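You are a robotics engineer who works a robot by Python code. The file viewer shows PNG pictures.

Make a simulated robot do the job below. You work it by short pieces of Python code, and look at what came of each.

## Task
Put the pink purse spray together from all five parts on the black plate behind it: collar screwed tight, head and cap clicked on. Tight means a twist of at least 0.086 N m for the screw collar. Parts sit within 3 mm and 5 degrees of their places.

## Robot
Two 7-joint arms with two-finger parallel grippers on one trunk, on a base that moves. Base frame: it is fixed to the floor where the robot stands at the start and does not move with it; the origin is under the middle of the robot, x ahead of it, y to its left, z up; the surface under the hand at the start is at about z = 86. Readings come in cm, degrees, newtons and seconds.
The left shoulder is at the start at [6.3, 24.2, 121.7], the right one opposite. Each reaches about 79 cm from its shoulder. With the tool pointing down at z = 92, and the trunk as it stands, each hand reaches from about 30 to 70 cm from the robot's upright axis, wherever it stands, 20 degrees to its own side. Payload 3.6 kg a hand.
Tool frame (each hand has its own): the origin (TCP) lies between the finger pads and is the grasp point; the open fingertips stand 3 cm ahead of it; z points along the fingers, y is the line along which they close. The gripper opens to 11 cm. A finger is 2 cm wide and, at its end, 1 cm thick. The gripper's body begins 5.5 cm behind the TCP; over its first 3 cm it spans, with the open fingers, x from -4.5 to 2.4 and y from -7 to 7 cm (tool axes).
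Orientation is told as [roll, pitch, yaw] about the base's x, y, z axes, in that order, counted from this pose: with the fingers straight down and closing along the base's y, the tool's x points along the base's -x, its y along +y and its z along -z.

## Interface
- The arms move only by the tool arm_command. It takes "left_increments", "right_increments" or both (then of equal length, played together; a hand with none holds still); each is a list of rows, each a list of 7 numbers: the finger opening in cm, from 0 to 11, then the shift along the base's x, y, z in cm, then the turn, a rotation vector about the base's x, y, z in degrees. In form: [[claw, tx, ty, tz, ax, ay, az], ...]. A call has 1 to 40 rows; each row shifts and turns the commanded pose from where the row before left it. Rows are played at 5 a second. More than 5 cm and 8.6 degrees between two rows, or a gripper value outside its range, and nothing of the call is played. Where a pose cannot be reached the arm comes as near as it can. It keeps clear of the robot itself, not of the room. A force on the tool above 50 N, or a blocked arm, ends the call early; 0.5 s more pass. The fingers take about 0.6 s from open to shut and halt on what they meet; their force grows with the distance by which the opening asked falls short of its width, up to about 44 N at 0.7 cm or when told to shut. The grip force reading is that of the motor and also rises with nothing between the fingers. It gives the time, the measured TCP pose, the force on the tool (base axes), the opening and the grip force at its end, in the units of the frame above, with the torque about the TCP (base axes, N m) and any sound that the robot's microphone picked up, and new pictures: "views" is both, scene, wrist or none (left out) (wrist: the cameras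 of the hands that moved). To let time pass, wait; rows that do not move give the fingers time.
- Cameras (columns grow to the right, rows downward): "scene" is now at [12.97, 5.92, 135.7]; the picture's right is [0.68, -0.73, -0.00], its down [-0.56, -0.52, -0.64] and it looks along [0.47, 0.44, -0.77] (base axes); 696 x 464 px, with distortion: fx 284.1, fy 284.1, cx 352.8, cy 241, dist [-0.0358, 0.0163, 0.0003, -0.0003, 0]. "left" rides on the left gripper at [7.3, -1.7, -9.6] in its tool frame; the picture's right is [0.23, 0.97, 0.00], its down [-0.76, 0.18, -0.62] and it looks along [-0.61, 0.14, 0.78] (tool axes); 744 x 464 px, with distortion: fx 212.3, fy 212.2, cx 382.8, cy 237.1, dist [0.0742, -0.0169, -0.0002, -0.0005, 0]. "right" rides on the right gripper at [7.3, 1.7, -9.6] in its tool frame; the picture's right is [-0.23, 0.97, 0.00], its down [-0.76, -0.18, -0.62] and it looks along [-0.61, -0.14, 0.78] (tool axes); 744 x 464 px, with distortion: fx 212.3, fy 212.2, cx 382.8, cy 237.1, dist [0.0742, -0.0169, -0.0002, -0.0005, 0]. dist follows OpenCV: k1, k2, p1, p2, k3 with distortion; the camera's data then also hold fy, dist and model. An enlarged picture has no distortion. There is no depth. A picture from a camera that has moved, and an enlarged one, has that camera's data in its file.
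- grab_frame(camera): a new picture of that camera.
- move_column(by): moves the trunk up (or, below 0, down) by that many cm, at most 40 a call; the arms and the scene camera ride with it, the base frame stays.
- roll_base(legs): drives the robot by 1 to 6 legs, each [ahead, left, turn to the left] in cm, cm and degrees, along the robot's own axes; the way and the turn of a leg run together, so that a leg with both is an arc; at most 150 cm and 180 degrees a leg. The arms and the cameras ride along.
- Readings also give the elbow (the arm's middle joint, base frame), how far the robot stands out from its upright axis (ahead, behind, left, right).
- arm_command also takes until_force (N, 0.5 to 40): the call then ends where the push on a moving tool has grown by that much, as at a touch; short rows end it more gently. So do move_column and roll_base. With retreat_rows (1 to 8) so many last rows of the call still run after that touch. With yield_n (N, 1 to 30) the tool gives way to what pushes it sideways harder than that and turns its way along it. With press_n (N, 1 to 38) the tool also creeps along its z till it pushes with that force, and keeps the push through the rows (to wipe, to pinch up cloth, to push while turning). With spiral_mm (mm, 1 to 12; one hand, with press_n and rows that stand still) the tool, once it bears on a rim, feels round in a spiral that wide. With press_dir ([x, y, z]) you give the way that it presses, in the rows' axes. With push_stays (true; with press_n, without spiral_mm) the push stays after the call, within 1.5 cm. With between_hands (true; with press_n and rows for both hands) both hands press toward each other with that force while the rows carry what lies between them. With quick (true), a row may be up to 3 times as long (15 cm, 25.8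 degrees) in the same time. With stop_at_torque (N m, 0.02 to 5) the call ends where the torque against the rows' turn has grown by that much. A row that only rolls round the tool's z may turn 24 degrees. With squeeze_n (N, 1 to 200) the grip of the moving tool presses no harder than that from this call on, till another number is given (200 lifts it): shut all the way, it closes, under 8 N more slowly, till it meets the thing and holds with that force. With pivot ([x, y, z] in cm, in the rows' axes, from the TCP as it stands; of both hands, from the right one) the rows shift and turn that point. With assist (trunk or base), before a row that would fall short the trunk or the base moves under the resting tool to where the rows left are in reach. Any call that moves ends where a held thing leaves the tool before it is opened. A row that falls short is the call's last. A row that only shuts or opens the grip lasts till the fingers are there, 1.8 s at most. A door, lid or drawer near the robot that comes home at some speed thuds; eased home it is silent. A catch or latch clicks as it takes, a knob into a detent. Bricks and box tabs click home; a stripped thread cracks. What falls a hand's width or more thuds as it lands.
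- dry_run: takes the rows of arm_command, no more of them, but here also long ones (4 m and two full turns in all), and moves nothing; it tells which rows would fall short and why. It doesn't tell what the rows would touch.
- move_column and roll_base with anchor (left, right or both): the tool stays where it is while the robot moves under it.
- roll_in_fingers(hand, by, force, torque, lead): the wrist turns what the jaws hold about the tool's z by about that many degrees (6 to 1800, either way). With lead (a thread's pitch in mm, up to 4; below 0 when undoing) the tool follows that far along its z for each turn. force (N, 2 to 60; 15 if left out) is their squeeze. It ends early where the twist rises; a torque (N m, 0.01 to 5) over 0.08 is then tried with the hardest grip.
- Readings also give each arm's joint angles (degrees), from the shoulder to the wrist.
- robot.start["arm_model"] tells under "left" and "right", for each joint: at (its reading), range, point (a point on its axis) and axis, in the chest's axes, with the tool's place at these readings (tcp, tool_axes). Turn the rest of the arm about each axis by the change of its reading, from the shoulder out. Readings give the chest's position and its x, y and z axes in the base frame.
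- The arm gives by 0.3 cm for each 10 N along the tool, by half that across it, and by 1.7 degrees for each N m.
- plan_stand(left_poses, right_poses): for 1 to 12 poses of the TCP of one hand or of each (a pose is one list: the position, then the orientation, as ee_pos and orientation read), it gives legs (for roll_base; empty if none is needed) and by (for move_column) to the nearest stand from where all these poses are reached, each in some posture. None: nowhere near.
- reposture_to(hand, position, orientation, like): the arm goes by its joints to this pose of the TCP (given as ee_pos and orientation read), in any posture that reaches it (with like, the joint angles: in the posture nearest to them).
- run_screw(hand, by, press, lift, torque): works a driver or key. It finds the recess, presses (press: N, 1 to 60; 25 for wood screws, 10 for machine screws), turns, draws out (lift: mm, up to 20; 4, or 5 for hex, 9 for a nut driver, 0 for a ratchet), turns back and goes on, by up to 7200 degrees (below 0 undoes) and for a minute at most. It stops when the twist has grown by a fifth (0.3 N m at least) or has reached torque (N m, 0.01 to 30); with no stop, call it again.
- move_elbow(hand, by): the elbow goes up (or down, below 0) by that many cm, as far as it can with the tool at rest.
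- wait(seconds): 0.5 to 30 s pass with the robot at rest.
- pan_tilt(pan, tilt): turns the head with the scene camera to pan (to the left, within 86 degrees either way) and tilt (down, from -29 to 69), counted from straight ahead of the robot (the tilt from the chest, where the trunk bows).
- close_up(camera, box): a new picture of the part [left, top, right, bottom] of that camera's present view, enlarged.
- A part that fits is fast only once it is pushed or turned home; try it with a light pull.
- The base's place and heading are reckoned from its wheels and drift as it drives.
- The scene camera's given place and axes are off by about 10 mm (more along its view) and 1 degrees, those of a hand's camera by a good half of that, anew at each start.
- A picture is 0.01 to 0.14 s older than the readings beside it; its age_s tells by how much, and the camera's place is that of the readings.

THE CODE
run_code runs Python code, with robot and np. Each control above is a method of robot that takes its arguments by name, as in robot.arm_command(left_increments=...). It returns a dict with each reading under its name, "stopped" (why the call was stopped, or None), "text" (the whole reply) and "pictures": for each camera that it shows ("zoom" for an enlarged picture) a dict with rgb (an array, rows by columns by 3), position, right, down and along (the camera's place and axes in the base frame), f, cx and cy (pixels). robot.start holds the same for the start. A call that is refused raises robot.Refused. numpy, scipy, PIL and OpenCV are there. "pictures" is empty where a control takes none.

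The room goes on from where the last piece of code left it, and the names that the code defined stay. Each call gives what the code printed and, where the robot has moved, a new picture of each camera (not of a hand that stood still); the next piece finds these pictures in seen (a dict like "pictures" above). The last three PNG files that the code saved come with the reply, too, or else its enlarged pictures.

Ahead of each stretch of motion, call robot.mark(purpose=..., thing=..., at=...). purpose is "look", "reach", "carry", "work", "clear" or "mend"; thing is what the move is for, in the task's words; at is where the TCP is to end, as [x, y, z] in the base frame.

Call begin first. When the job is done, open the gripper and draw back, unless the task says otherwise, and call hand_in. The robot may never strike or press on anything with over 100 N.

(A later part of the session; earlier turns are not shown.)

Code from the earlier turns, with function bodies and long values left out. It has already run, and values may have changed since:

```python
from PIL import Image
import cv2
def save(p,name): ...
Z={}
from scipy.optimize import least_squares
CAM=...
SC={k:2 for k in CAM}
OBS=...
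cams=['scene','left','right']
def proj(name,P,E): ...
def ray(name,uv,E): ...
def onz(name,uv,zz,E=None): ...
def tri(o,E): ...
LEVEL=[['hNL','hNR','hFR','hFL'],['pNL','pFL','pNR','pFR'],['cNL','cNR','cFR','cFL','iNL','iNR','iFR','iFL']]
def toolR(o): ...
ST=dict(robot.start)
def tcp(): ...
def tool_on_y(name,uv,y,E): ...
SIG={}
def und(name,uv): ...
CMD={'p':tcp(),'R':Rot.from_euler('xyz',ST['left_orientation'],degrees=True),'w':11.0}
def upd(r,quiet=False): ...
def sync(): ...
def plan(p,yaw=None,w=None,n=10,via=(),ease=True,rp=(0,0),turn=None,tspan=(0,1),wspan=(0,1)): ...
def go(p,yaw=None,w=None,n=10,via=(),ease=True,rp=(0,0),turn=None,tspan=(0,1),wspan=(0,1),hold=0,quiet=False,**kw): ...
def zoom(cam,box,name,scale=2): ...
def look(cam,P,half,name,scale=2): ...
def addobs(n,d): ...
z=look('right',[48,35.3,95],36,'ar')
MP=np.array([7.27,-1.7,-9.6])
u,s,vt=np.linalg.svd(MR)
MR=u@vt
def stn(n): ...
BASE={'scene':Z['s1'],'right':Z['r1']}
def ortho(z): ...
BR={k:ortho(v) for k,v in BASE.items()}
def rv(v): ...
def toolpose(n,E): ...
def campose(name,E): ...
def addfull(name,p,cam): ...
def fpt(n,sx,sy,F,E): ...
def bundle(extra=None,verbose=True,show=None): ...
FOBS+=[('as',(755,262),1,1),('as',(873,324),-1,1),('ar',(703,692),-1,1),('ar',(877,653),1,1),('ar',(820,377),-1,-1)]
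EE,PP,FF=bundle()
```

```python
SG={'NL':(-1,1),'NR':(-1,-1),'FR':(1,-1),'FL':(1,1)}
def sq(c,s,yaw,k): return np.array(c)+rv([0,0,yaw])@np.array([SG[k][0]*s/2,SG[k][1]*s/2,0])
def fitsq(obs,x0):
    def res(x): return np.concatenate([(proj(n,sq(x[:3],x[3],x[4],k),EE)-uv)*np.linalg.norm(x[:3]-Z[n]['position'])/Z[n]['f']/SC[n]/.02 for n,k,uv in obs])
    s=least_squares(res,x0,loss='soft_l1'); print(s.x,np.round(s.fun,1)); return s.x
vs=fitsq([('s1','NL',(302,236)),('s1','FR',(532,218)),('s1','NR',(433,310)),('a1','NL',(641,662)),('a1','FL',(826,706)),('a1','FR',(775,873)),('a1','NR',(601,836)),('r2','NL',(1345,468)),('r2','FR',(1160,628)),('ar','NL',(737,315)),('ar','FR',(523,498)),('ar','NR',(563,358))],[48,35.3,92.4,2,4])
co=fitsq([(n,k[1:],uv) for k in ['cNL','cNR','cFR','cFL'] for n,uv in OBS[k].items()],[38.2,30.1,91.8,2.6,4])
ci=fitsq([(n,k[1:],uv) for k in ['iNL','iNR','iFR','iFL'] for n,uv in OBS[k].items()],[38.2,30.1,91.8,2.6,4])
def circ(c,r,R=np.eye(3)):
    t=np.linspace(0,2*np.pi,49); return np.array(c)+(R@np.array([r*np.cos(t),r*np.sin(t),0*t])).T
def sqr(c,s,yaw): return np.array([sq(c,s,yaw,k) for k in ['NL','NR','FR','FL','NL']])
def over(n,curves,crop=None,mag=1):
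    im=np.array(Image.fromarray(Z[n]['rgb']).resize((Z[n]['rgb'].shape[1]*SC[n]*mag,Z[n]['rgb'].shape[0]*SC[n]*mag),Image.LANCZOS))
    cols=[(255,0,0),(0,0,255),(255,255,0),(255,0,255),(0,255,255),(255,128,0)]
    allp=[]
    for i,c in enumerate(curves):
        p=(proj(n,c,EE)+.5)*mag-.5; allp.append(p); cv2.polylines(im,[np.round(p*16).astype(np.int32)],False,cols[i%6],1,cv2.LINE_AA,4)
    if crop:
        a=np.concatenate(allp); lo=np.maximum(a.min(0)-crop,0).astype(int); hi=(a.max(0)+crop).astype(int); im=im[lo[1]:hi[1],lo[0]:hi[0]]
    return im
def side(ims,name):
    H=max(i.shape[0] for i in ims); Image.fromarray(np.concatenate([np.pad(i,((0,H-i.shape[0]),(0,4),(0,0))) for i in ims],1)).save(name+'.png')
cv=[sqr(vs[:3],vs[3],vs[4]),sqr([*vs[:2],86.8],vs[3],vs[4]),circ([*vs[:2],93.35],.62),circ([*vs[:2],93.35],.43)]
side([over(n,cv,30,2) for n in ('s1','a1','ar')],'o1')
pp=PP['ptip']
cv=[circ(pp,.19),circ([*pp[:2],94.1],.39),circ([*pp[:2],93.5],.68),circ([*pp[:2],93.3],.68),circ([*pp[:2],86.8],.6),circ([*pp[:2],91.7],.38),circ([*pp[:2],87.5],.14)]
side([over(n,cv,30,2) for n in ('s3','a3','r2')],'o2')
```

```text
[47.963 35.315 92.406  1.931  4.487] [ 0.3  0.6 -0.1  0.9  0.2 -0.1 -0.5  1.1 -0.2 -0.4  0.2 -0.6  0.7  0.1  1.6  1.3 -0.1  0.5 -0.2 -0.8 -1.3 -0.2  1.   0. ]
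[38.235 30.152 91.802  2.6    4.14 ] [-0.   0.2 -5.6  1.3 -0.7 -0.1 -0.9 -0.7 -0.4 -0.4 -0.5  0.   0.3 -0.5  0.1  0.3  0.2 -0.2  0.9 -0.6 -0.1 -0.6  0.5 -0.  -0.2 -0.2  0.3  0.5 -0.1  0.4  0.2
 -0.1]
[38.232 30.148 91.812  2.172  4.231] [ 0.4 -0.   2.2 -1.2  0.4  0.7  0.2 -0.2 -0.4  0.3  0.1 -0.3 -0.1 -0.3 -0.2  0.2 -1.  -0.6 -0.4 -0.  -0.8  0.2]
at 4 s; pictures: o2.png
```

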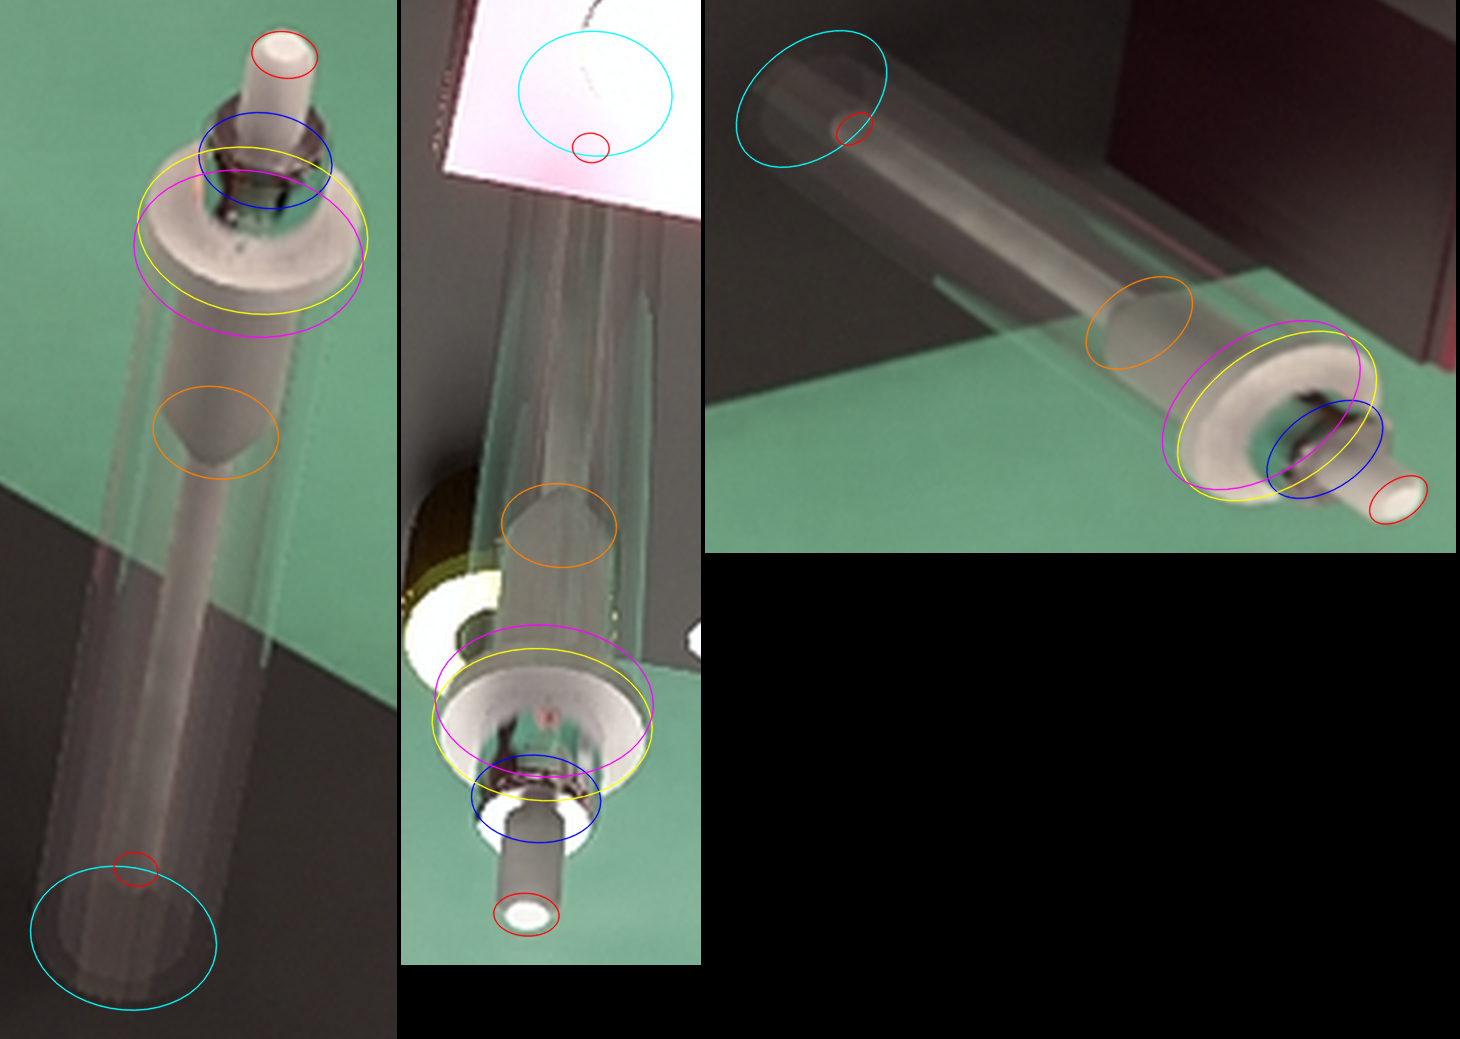

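View /workdir/runs/start0/o1.png

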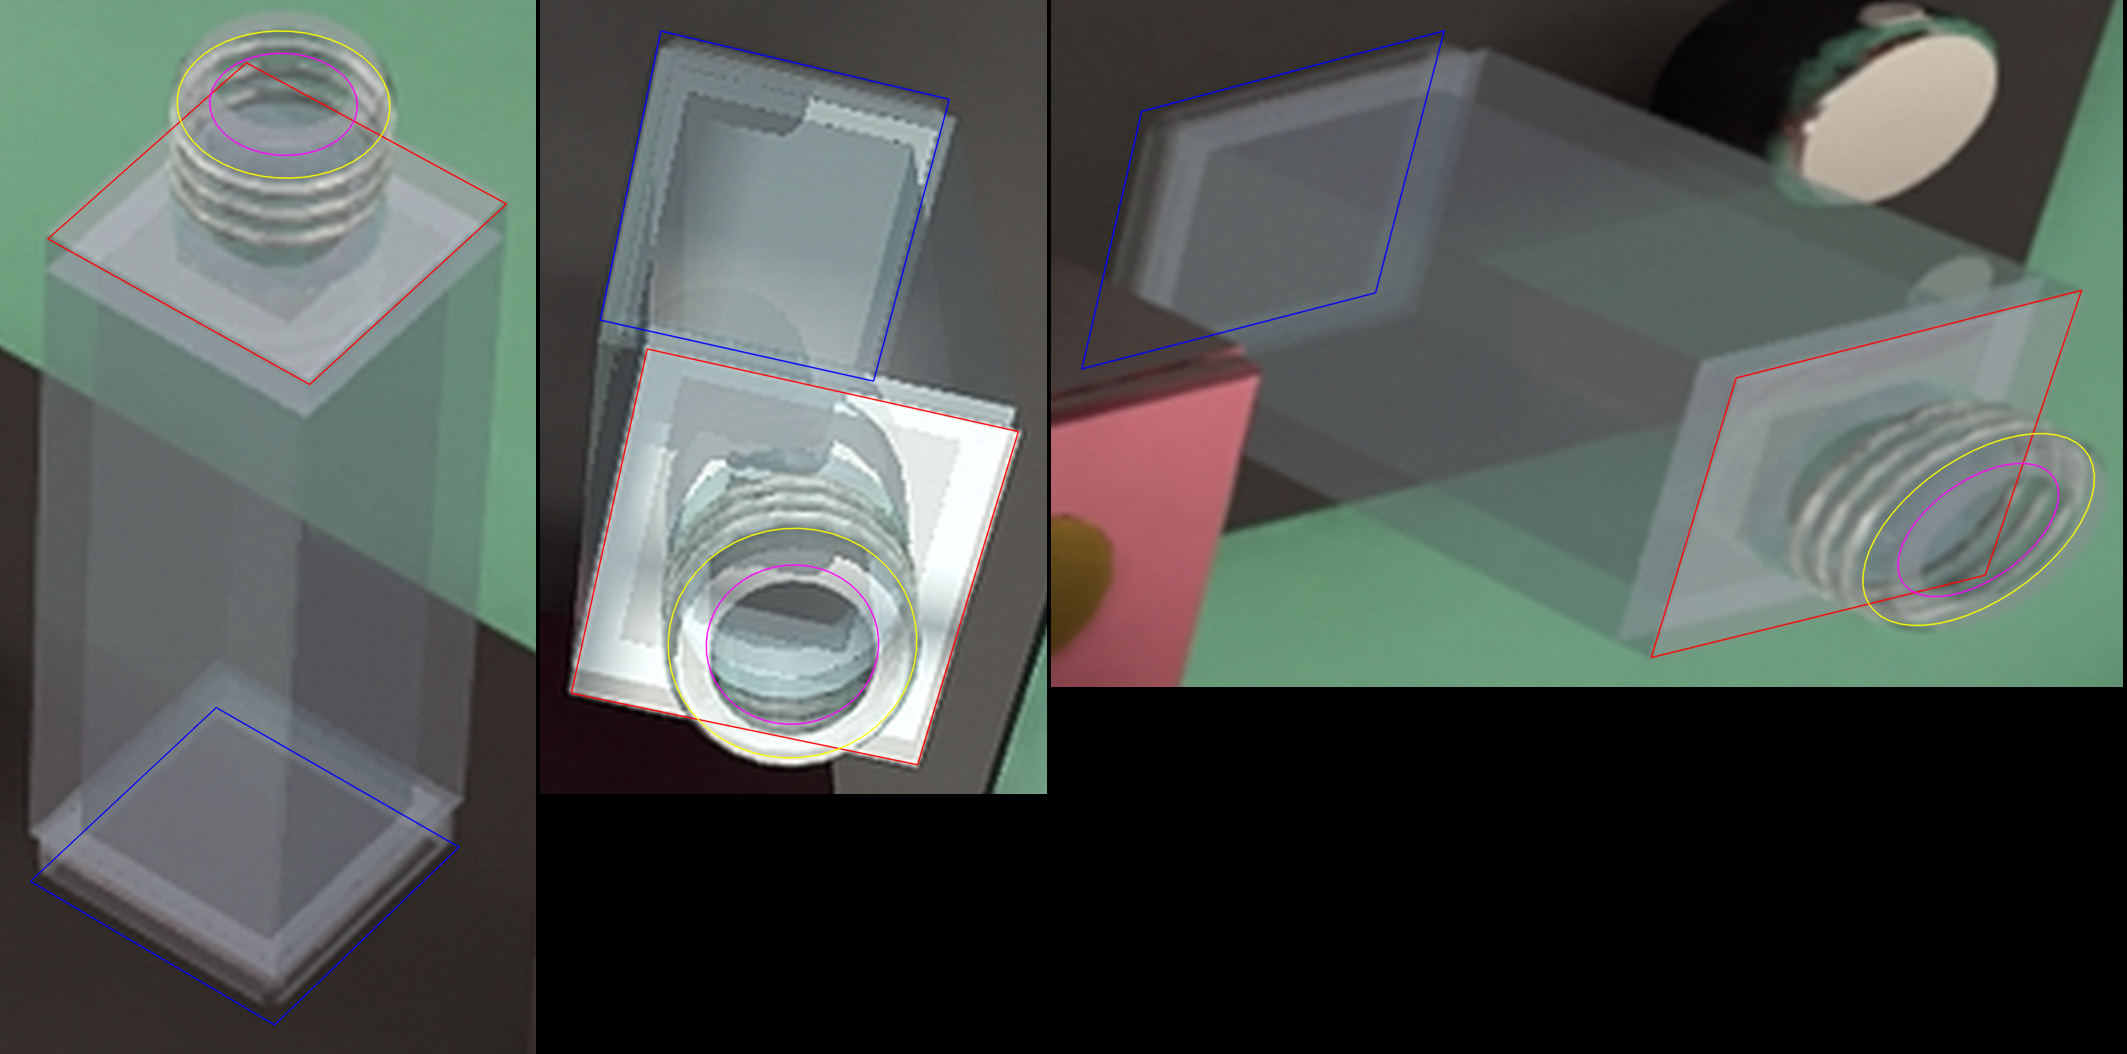

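```python
TIP=2.69; YAW=4.2-90
sync()
robot.mark(purpose='reach',thing='glass vial of the purse spray',at=[47.95,35.31,94.45])
r=go([47.95,35.31,94.45],yaw=YAW,w=3.2,n=6)
def grip(w,n=1,**kw):
    r=robot.arm_command(left_increments=[[w,0,0,0,0,0,0]]*n,**kw); upd(r); CMD['w']=w; return r
r=grip(0,squeeze_n=15)
z=look('left',[47.96,35.3,91],60,'b1'); z=look('scene',[48,35.3,91],26,'bs')
```

```text
clock: 5.5
left_ee_pos: [47.96, 35.29, 94.46]
left_orientation: [0.0, 0.2, -85.8]
left_contact_force: [-0.6, 0.4, -0.3]
left_torque: [-0.03, 0.03, -0.01]
left_gripper_width: 3.19
left_grip_force: 0.0
left_joint angles: [-55.9, 130.6, 34.5, 98.1, 122.9, -64.7, -33.1]
left_elbow: [26.78, 46.54, 129.63]
left joints allow a turn about the tool's z of: [140.0, -220.0]
robot x, y, heading: [0.15, 0.03, -0.2]
chest position: [4.46, 0.02, 121.75]
clock: 6.9
left_ee_pos: [47.89, 35.38, 94.55]
left_orientation: [0.1, -0.1, -85.8]
left_contact_force: [-0.6, 0.2, 0.8]
left_mean force: [-0.1, 0.0, -0.09]
left_torque: [-0.01, 0.0, 0.01]
left_gripper_width: 1.89
left_grip_force: 13.4
left_joint angles: [-55.8, 130.3, 34.5, 98.1, 122.9, -64.5, -33.4]
left_elbow: [26.37, 47.04, 129.35]
left joints allow a turn about the tool's z of: [140.0, -220.0]
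robot x, y, heading: [0.15, 0.03, -0.2]
chest position: [4.46, 0.03, 121.75]
at 7 s; pictures: scene, left, b1.png, bs.png
```

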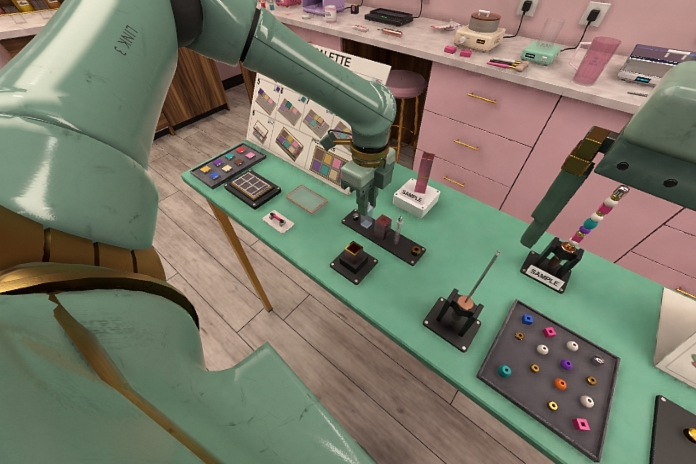

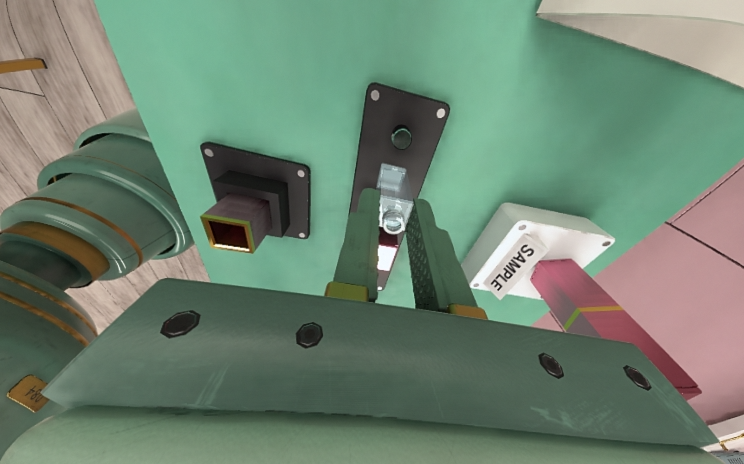

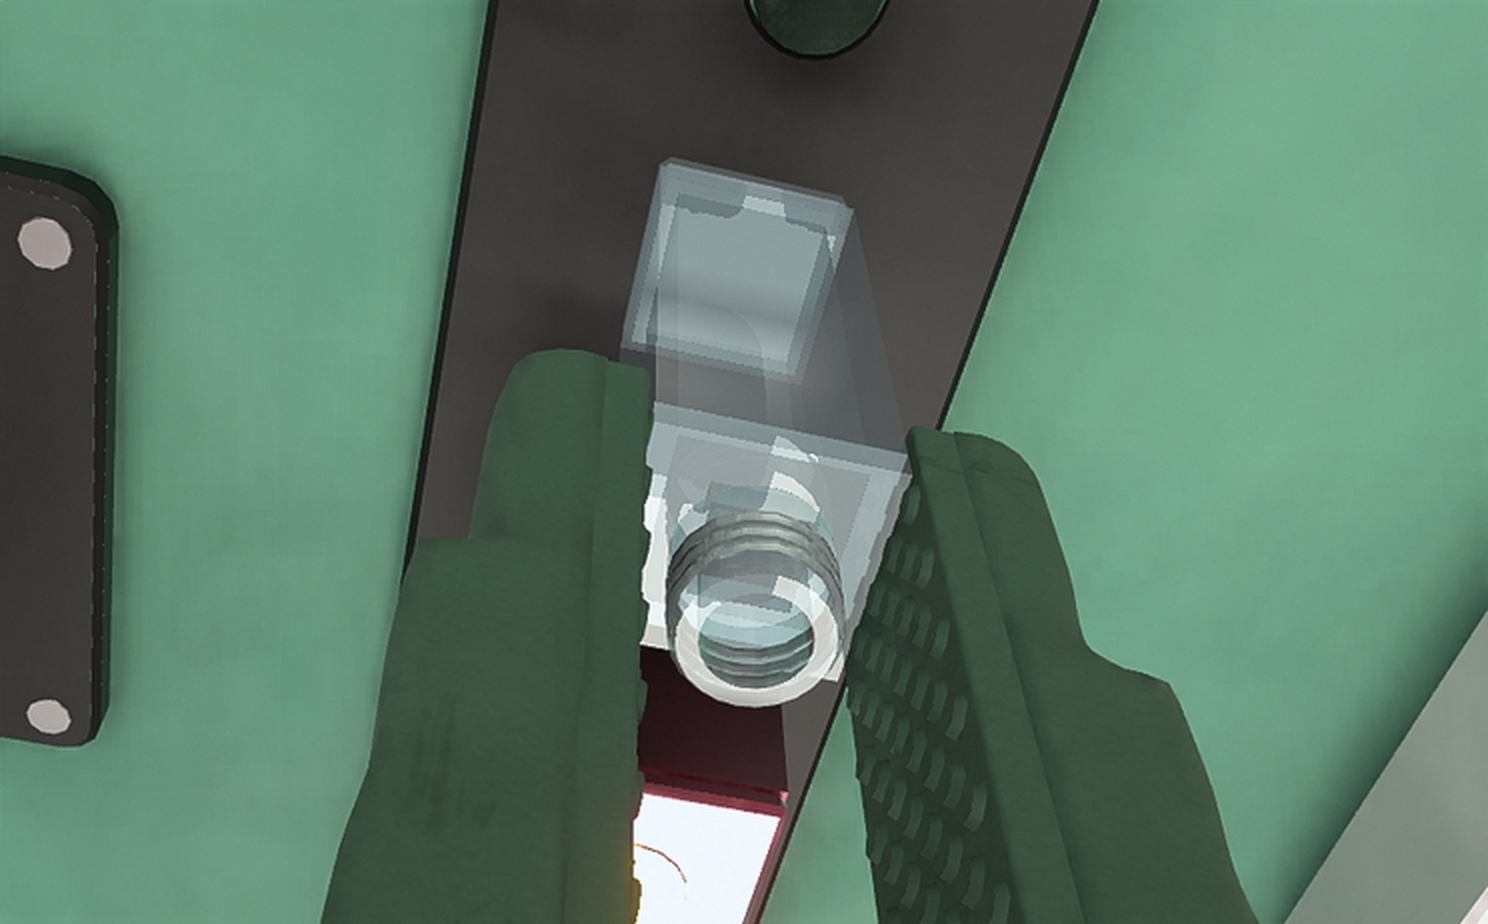

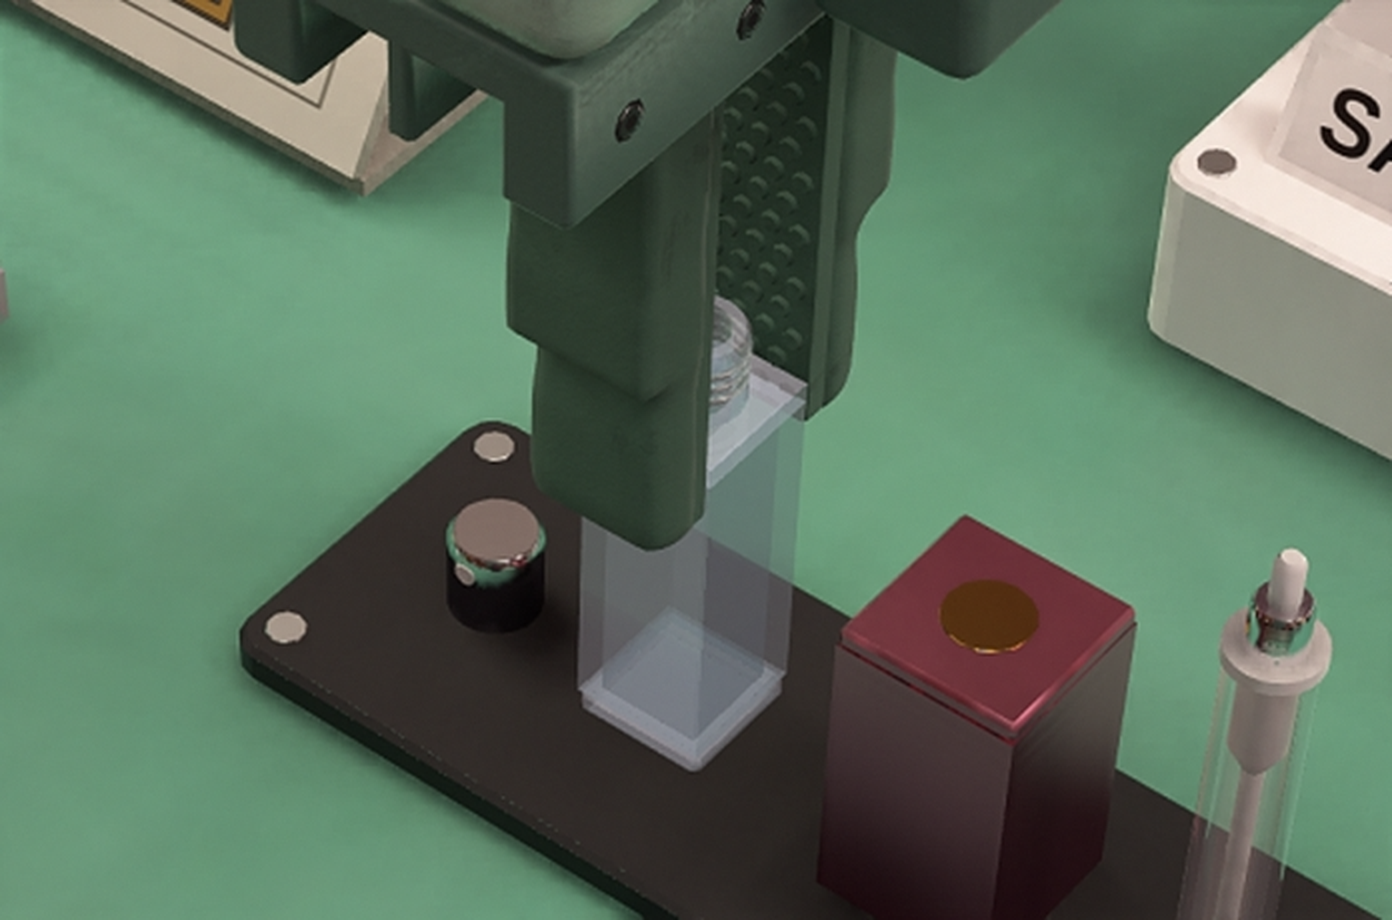

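```python
robot.mark(purpose='carry',thing='glass vial into the pink case',at=[38.22,30.15,94.7])
r=go([38.22,30.145,99.9],n=13,via=[[47.7,35.2,97.0],[44,33.2,100.4],[40,31.1,100.5]])
z=look('left',[38.23,30.15,92.5],50,'c1'); z=look('scene',[38.23,30.15,94],26,'cs'); z=look('right',[38.23,30.15,94],38,'cr')
```

```text
clock: 9.9
left_ee_pos: [38.24, 30.13, 99.93]
left_orientation: [0.1, 0.0, -85.8]
left_contact_force: [0.3, 0.4, -0.2]
left_torque: [-0.01, -0.04, 0.02]
left_gripper_width: 1.89
left_grip_force: 14.2
left_joint angles: [-38.8, 124.2, 29.7, 126.0, 117.4, -70.2, -11.2]
left_elbow: [21.41, 49.29, 133.01]
left joints allow a turn about the tool's z of: [170.0, -200.0]
robot x, y, heading: [0.15, 0.03, -0.2]
chest position: [4.21, 0.04, 122.05]
at 10 s; pictures: scene, left, c1.png, cs.png, cr.png
```

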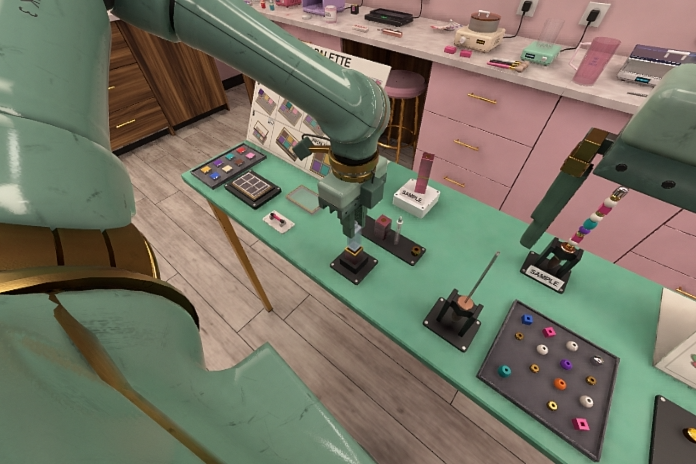

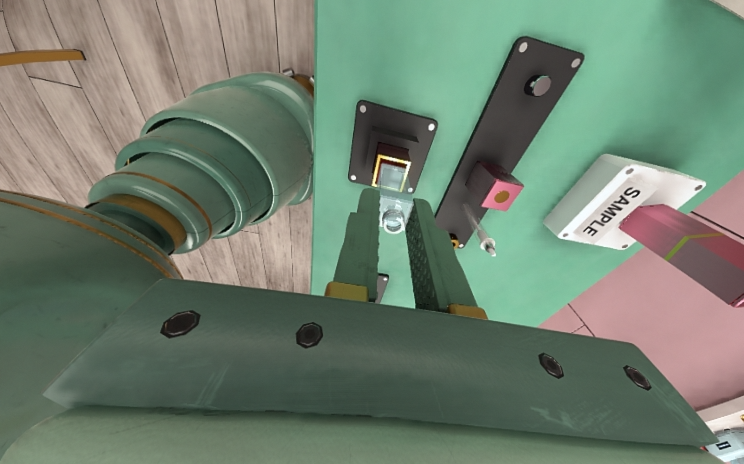

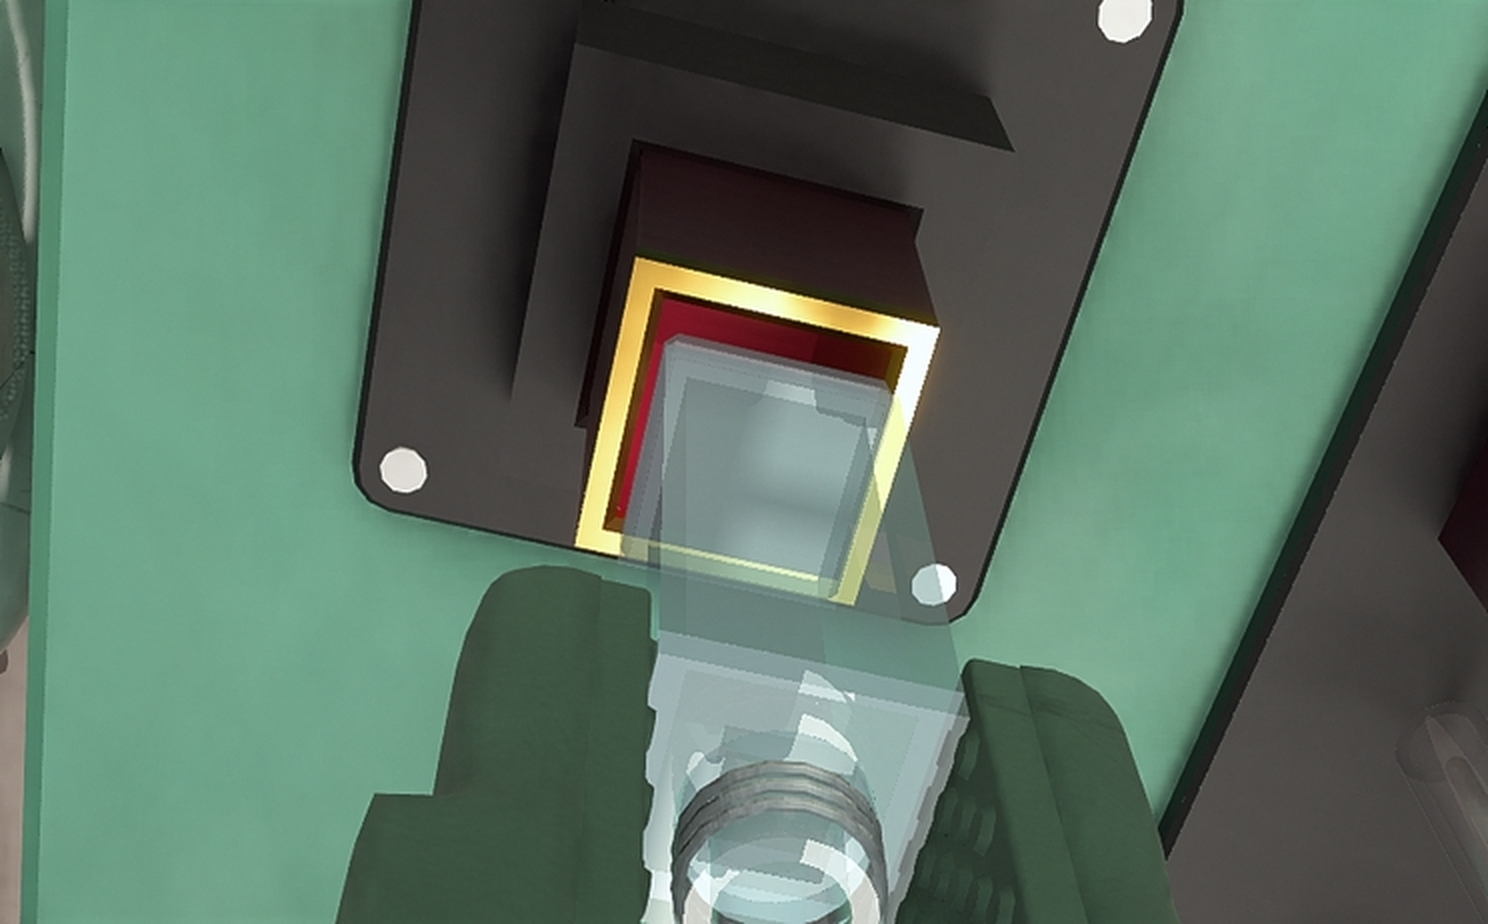

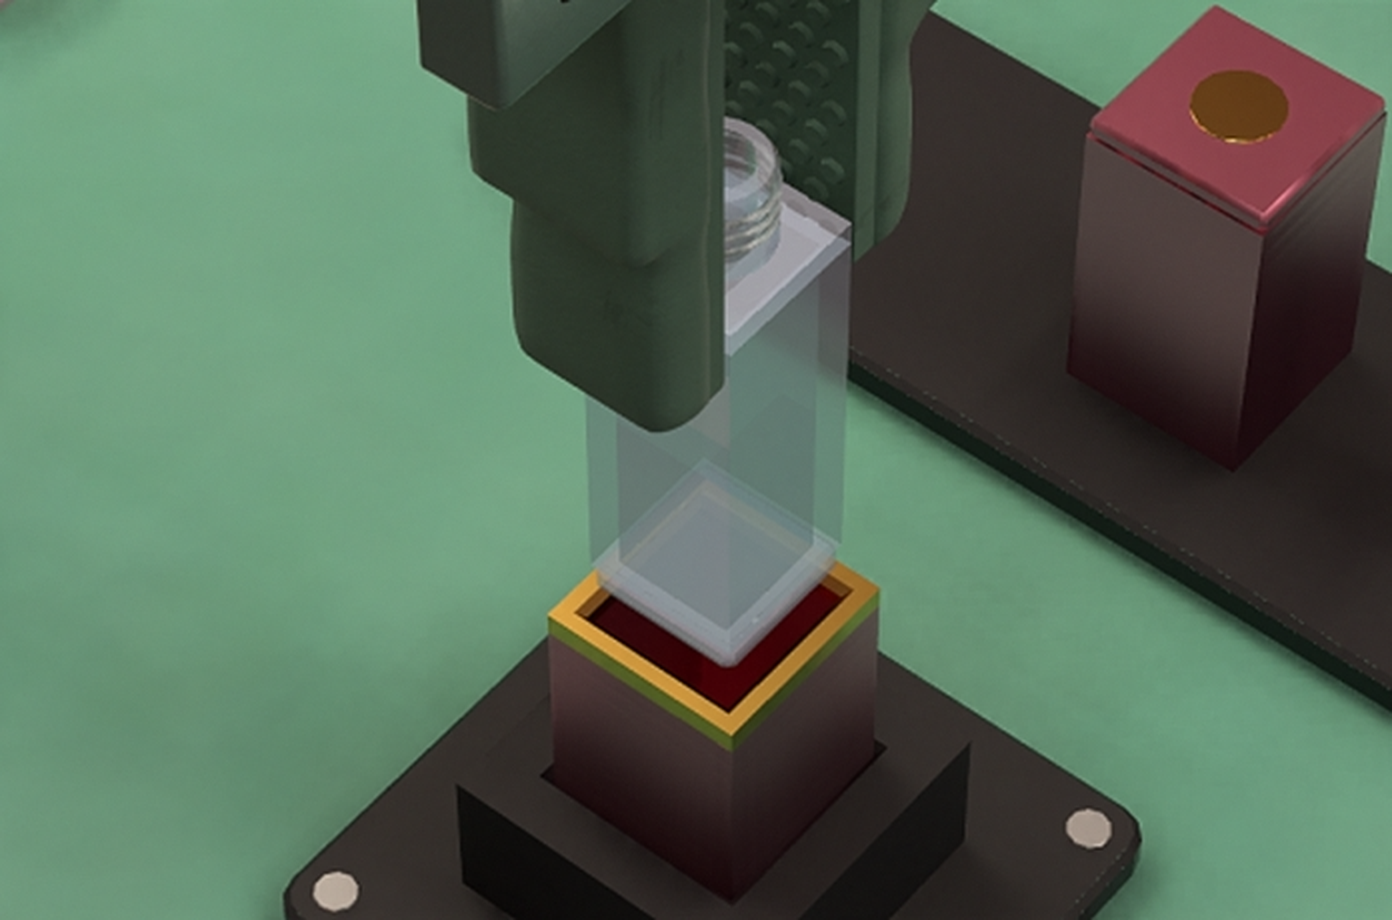

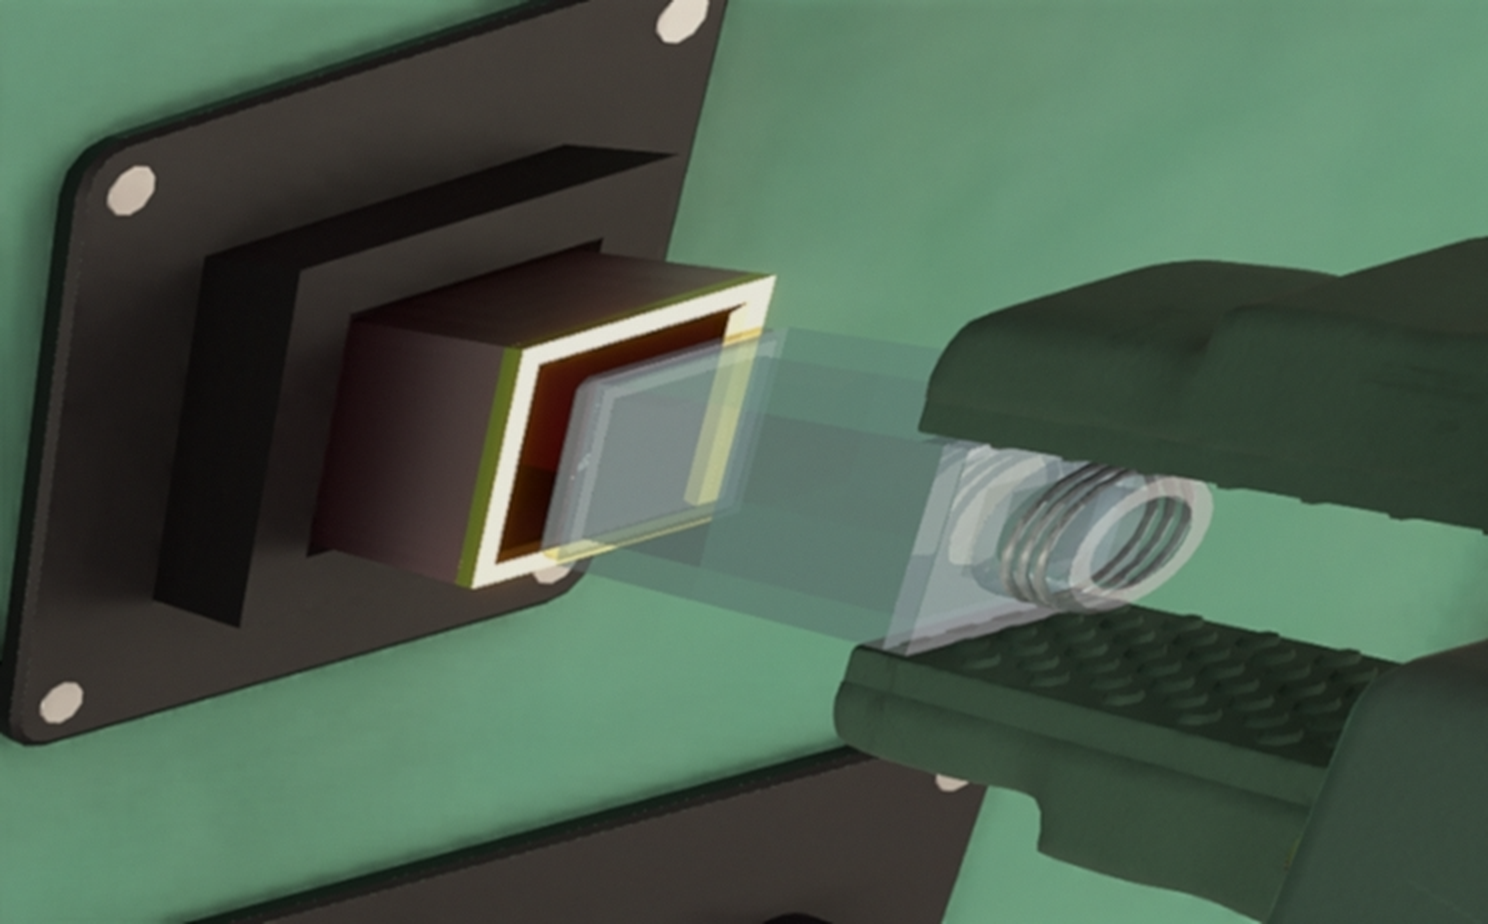

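```python
LOCK={}
def campose(name,E):
    cam=CAM[name]; e=E[cam]
    if cam=='left':
        p,T=toolpose(name,E); c=p+T@MP; R=T@MR
    else:
        if (cam,stn(name)) in E or stn(name)==stn('s1'):
            c=BASE[cam]['position']; R=BR[cam]
            if (cam,stn(name)) in E: e=e+np.r_[0,0,0,E[(cam,stn(name))],0]
        else:
            c=Z[name]['position']; R=ortho(Z[name]); e=e+LOCK.get((cam,stn(name)),0)
    return c+R@e[:3], R@rv(e[3:6])
SCREWS=['hNL','hNR','hFR','hFL','pNL','pFL','pNR','pFR']
def lock(n,d,extra=()):
    obs=[(n,k,uv) for k,uv in d.items()]+list(extra)
    def setx(x):
        if CAM[n]=='left': EE[stn(n)]=x
        else: LOCK[(CAM[n],stn(n))]=x
    def res(x):
        setx(x)
        return np.concatenate([(proj(m,PP[k],EE)-uv)*np.linalg.norm(PP[k]-Z[m]['position'])/Z[m]['f']/SC[m]/.015 for m,k,uv in obs]+[x/[.07,.07,.07,.1,.1,.1]])
    s=least_squares(res,np.zeros(6)); setx(s.x); print('lock',n,s.x,np.round(s.fun[:-6],1))
    if CAM[n]=='left': print('  true tcp',toolpose(n,EE)[0])
lock('c1',{'hNR':(403,470),'hFR':(934,584),'hFL':(1125,17),'cNL':(636,257),'cFL':(940,328),'cNR':(574,547),'cFR':(853,605)})
lock('cs',{'hNL':(335,891),'hFR':(1088,829),'kdisc':(1239,106),'cNL':(547,615),'cNR':(733,738),'cFR':(880,590)})
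lock('cr',{'hNR':(131,190),'hNL':(682,19),'hFR':(61,703),'cNL':(776,276),'cNR':(524,351),'cFR':(472,588)})
cv=[sqr([38.233,30.15,92.65],1.93,4.2),sqr([38.233,30.15,97.86],1.93,4.2),sqr(ci[:3],ci[3],ci[4])]
side([over(n,cv,30,2) for n in ('cs','c1','cr')],'o1')
z=look('left',[48.6,25,90],40,'c2'); z=look('left',[47.64,38.45,88],40,'c3')
```

```text
lock c1 [-0.005  0.048 -0.085 -0.069  0.061  0.008] [ 0.4  0.8 -1.2  1.  -0.5 -1.3  1.  -0.6 -1.   0.8  1.2 -1.3  0.1  0.4]
  true tcp [38.235 30.178 99.845]
lock cs [-0.017 -0.037  0.047 -0.028  0.013  0.009] [ 0.8  0.6  0.   0.1  0.   0.9  0.1  0.2 -1.1 -1.1  0.1 -0.9]
lock cr [-0.052  0.065  0.051  0.067  0.08  -0.029] [ 0.3  1.1  0.6 -1.7  0.5 -0.3 -0.5  0.1 -0.6 -0.1 -0.3  1.1]
at 10 s; pictures: c2.png, c3.png
```

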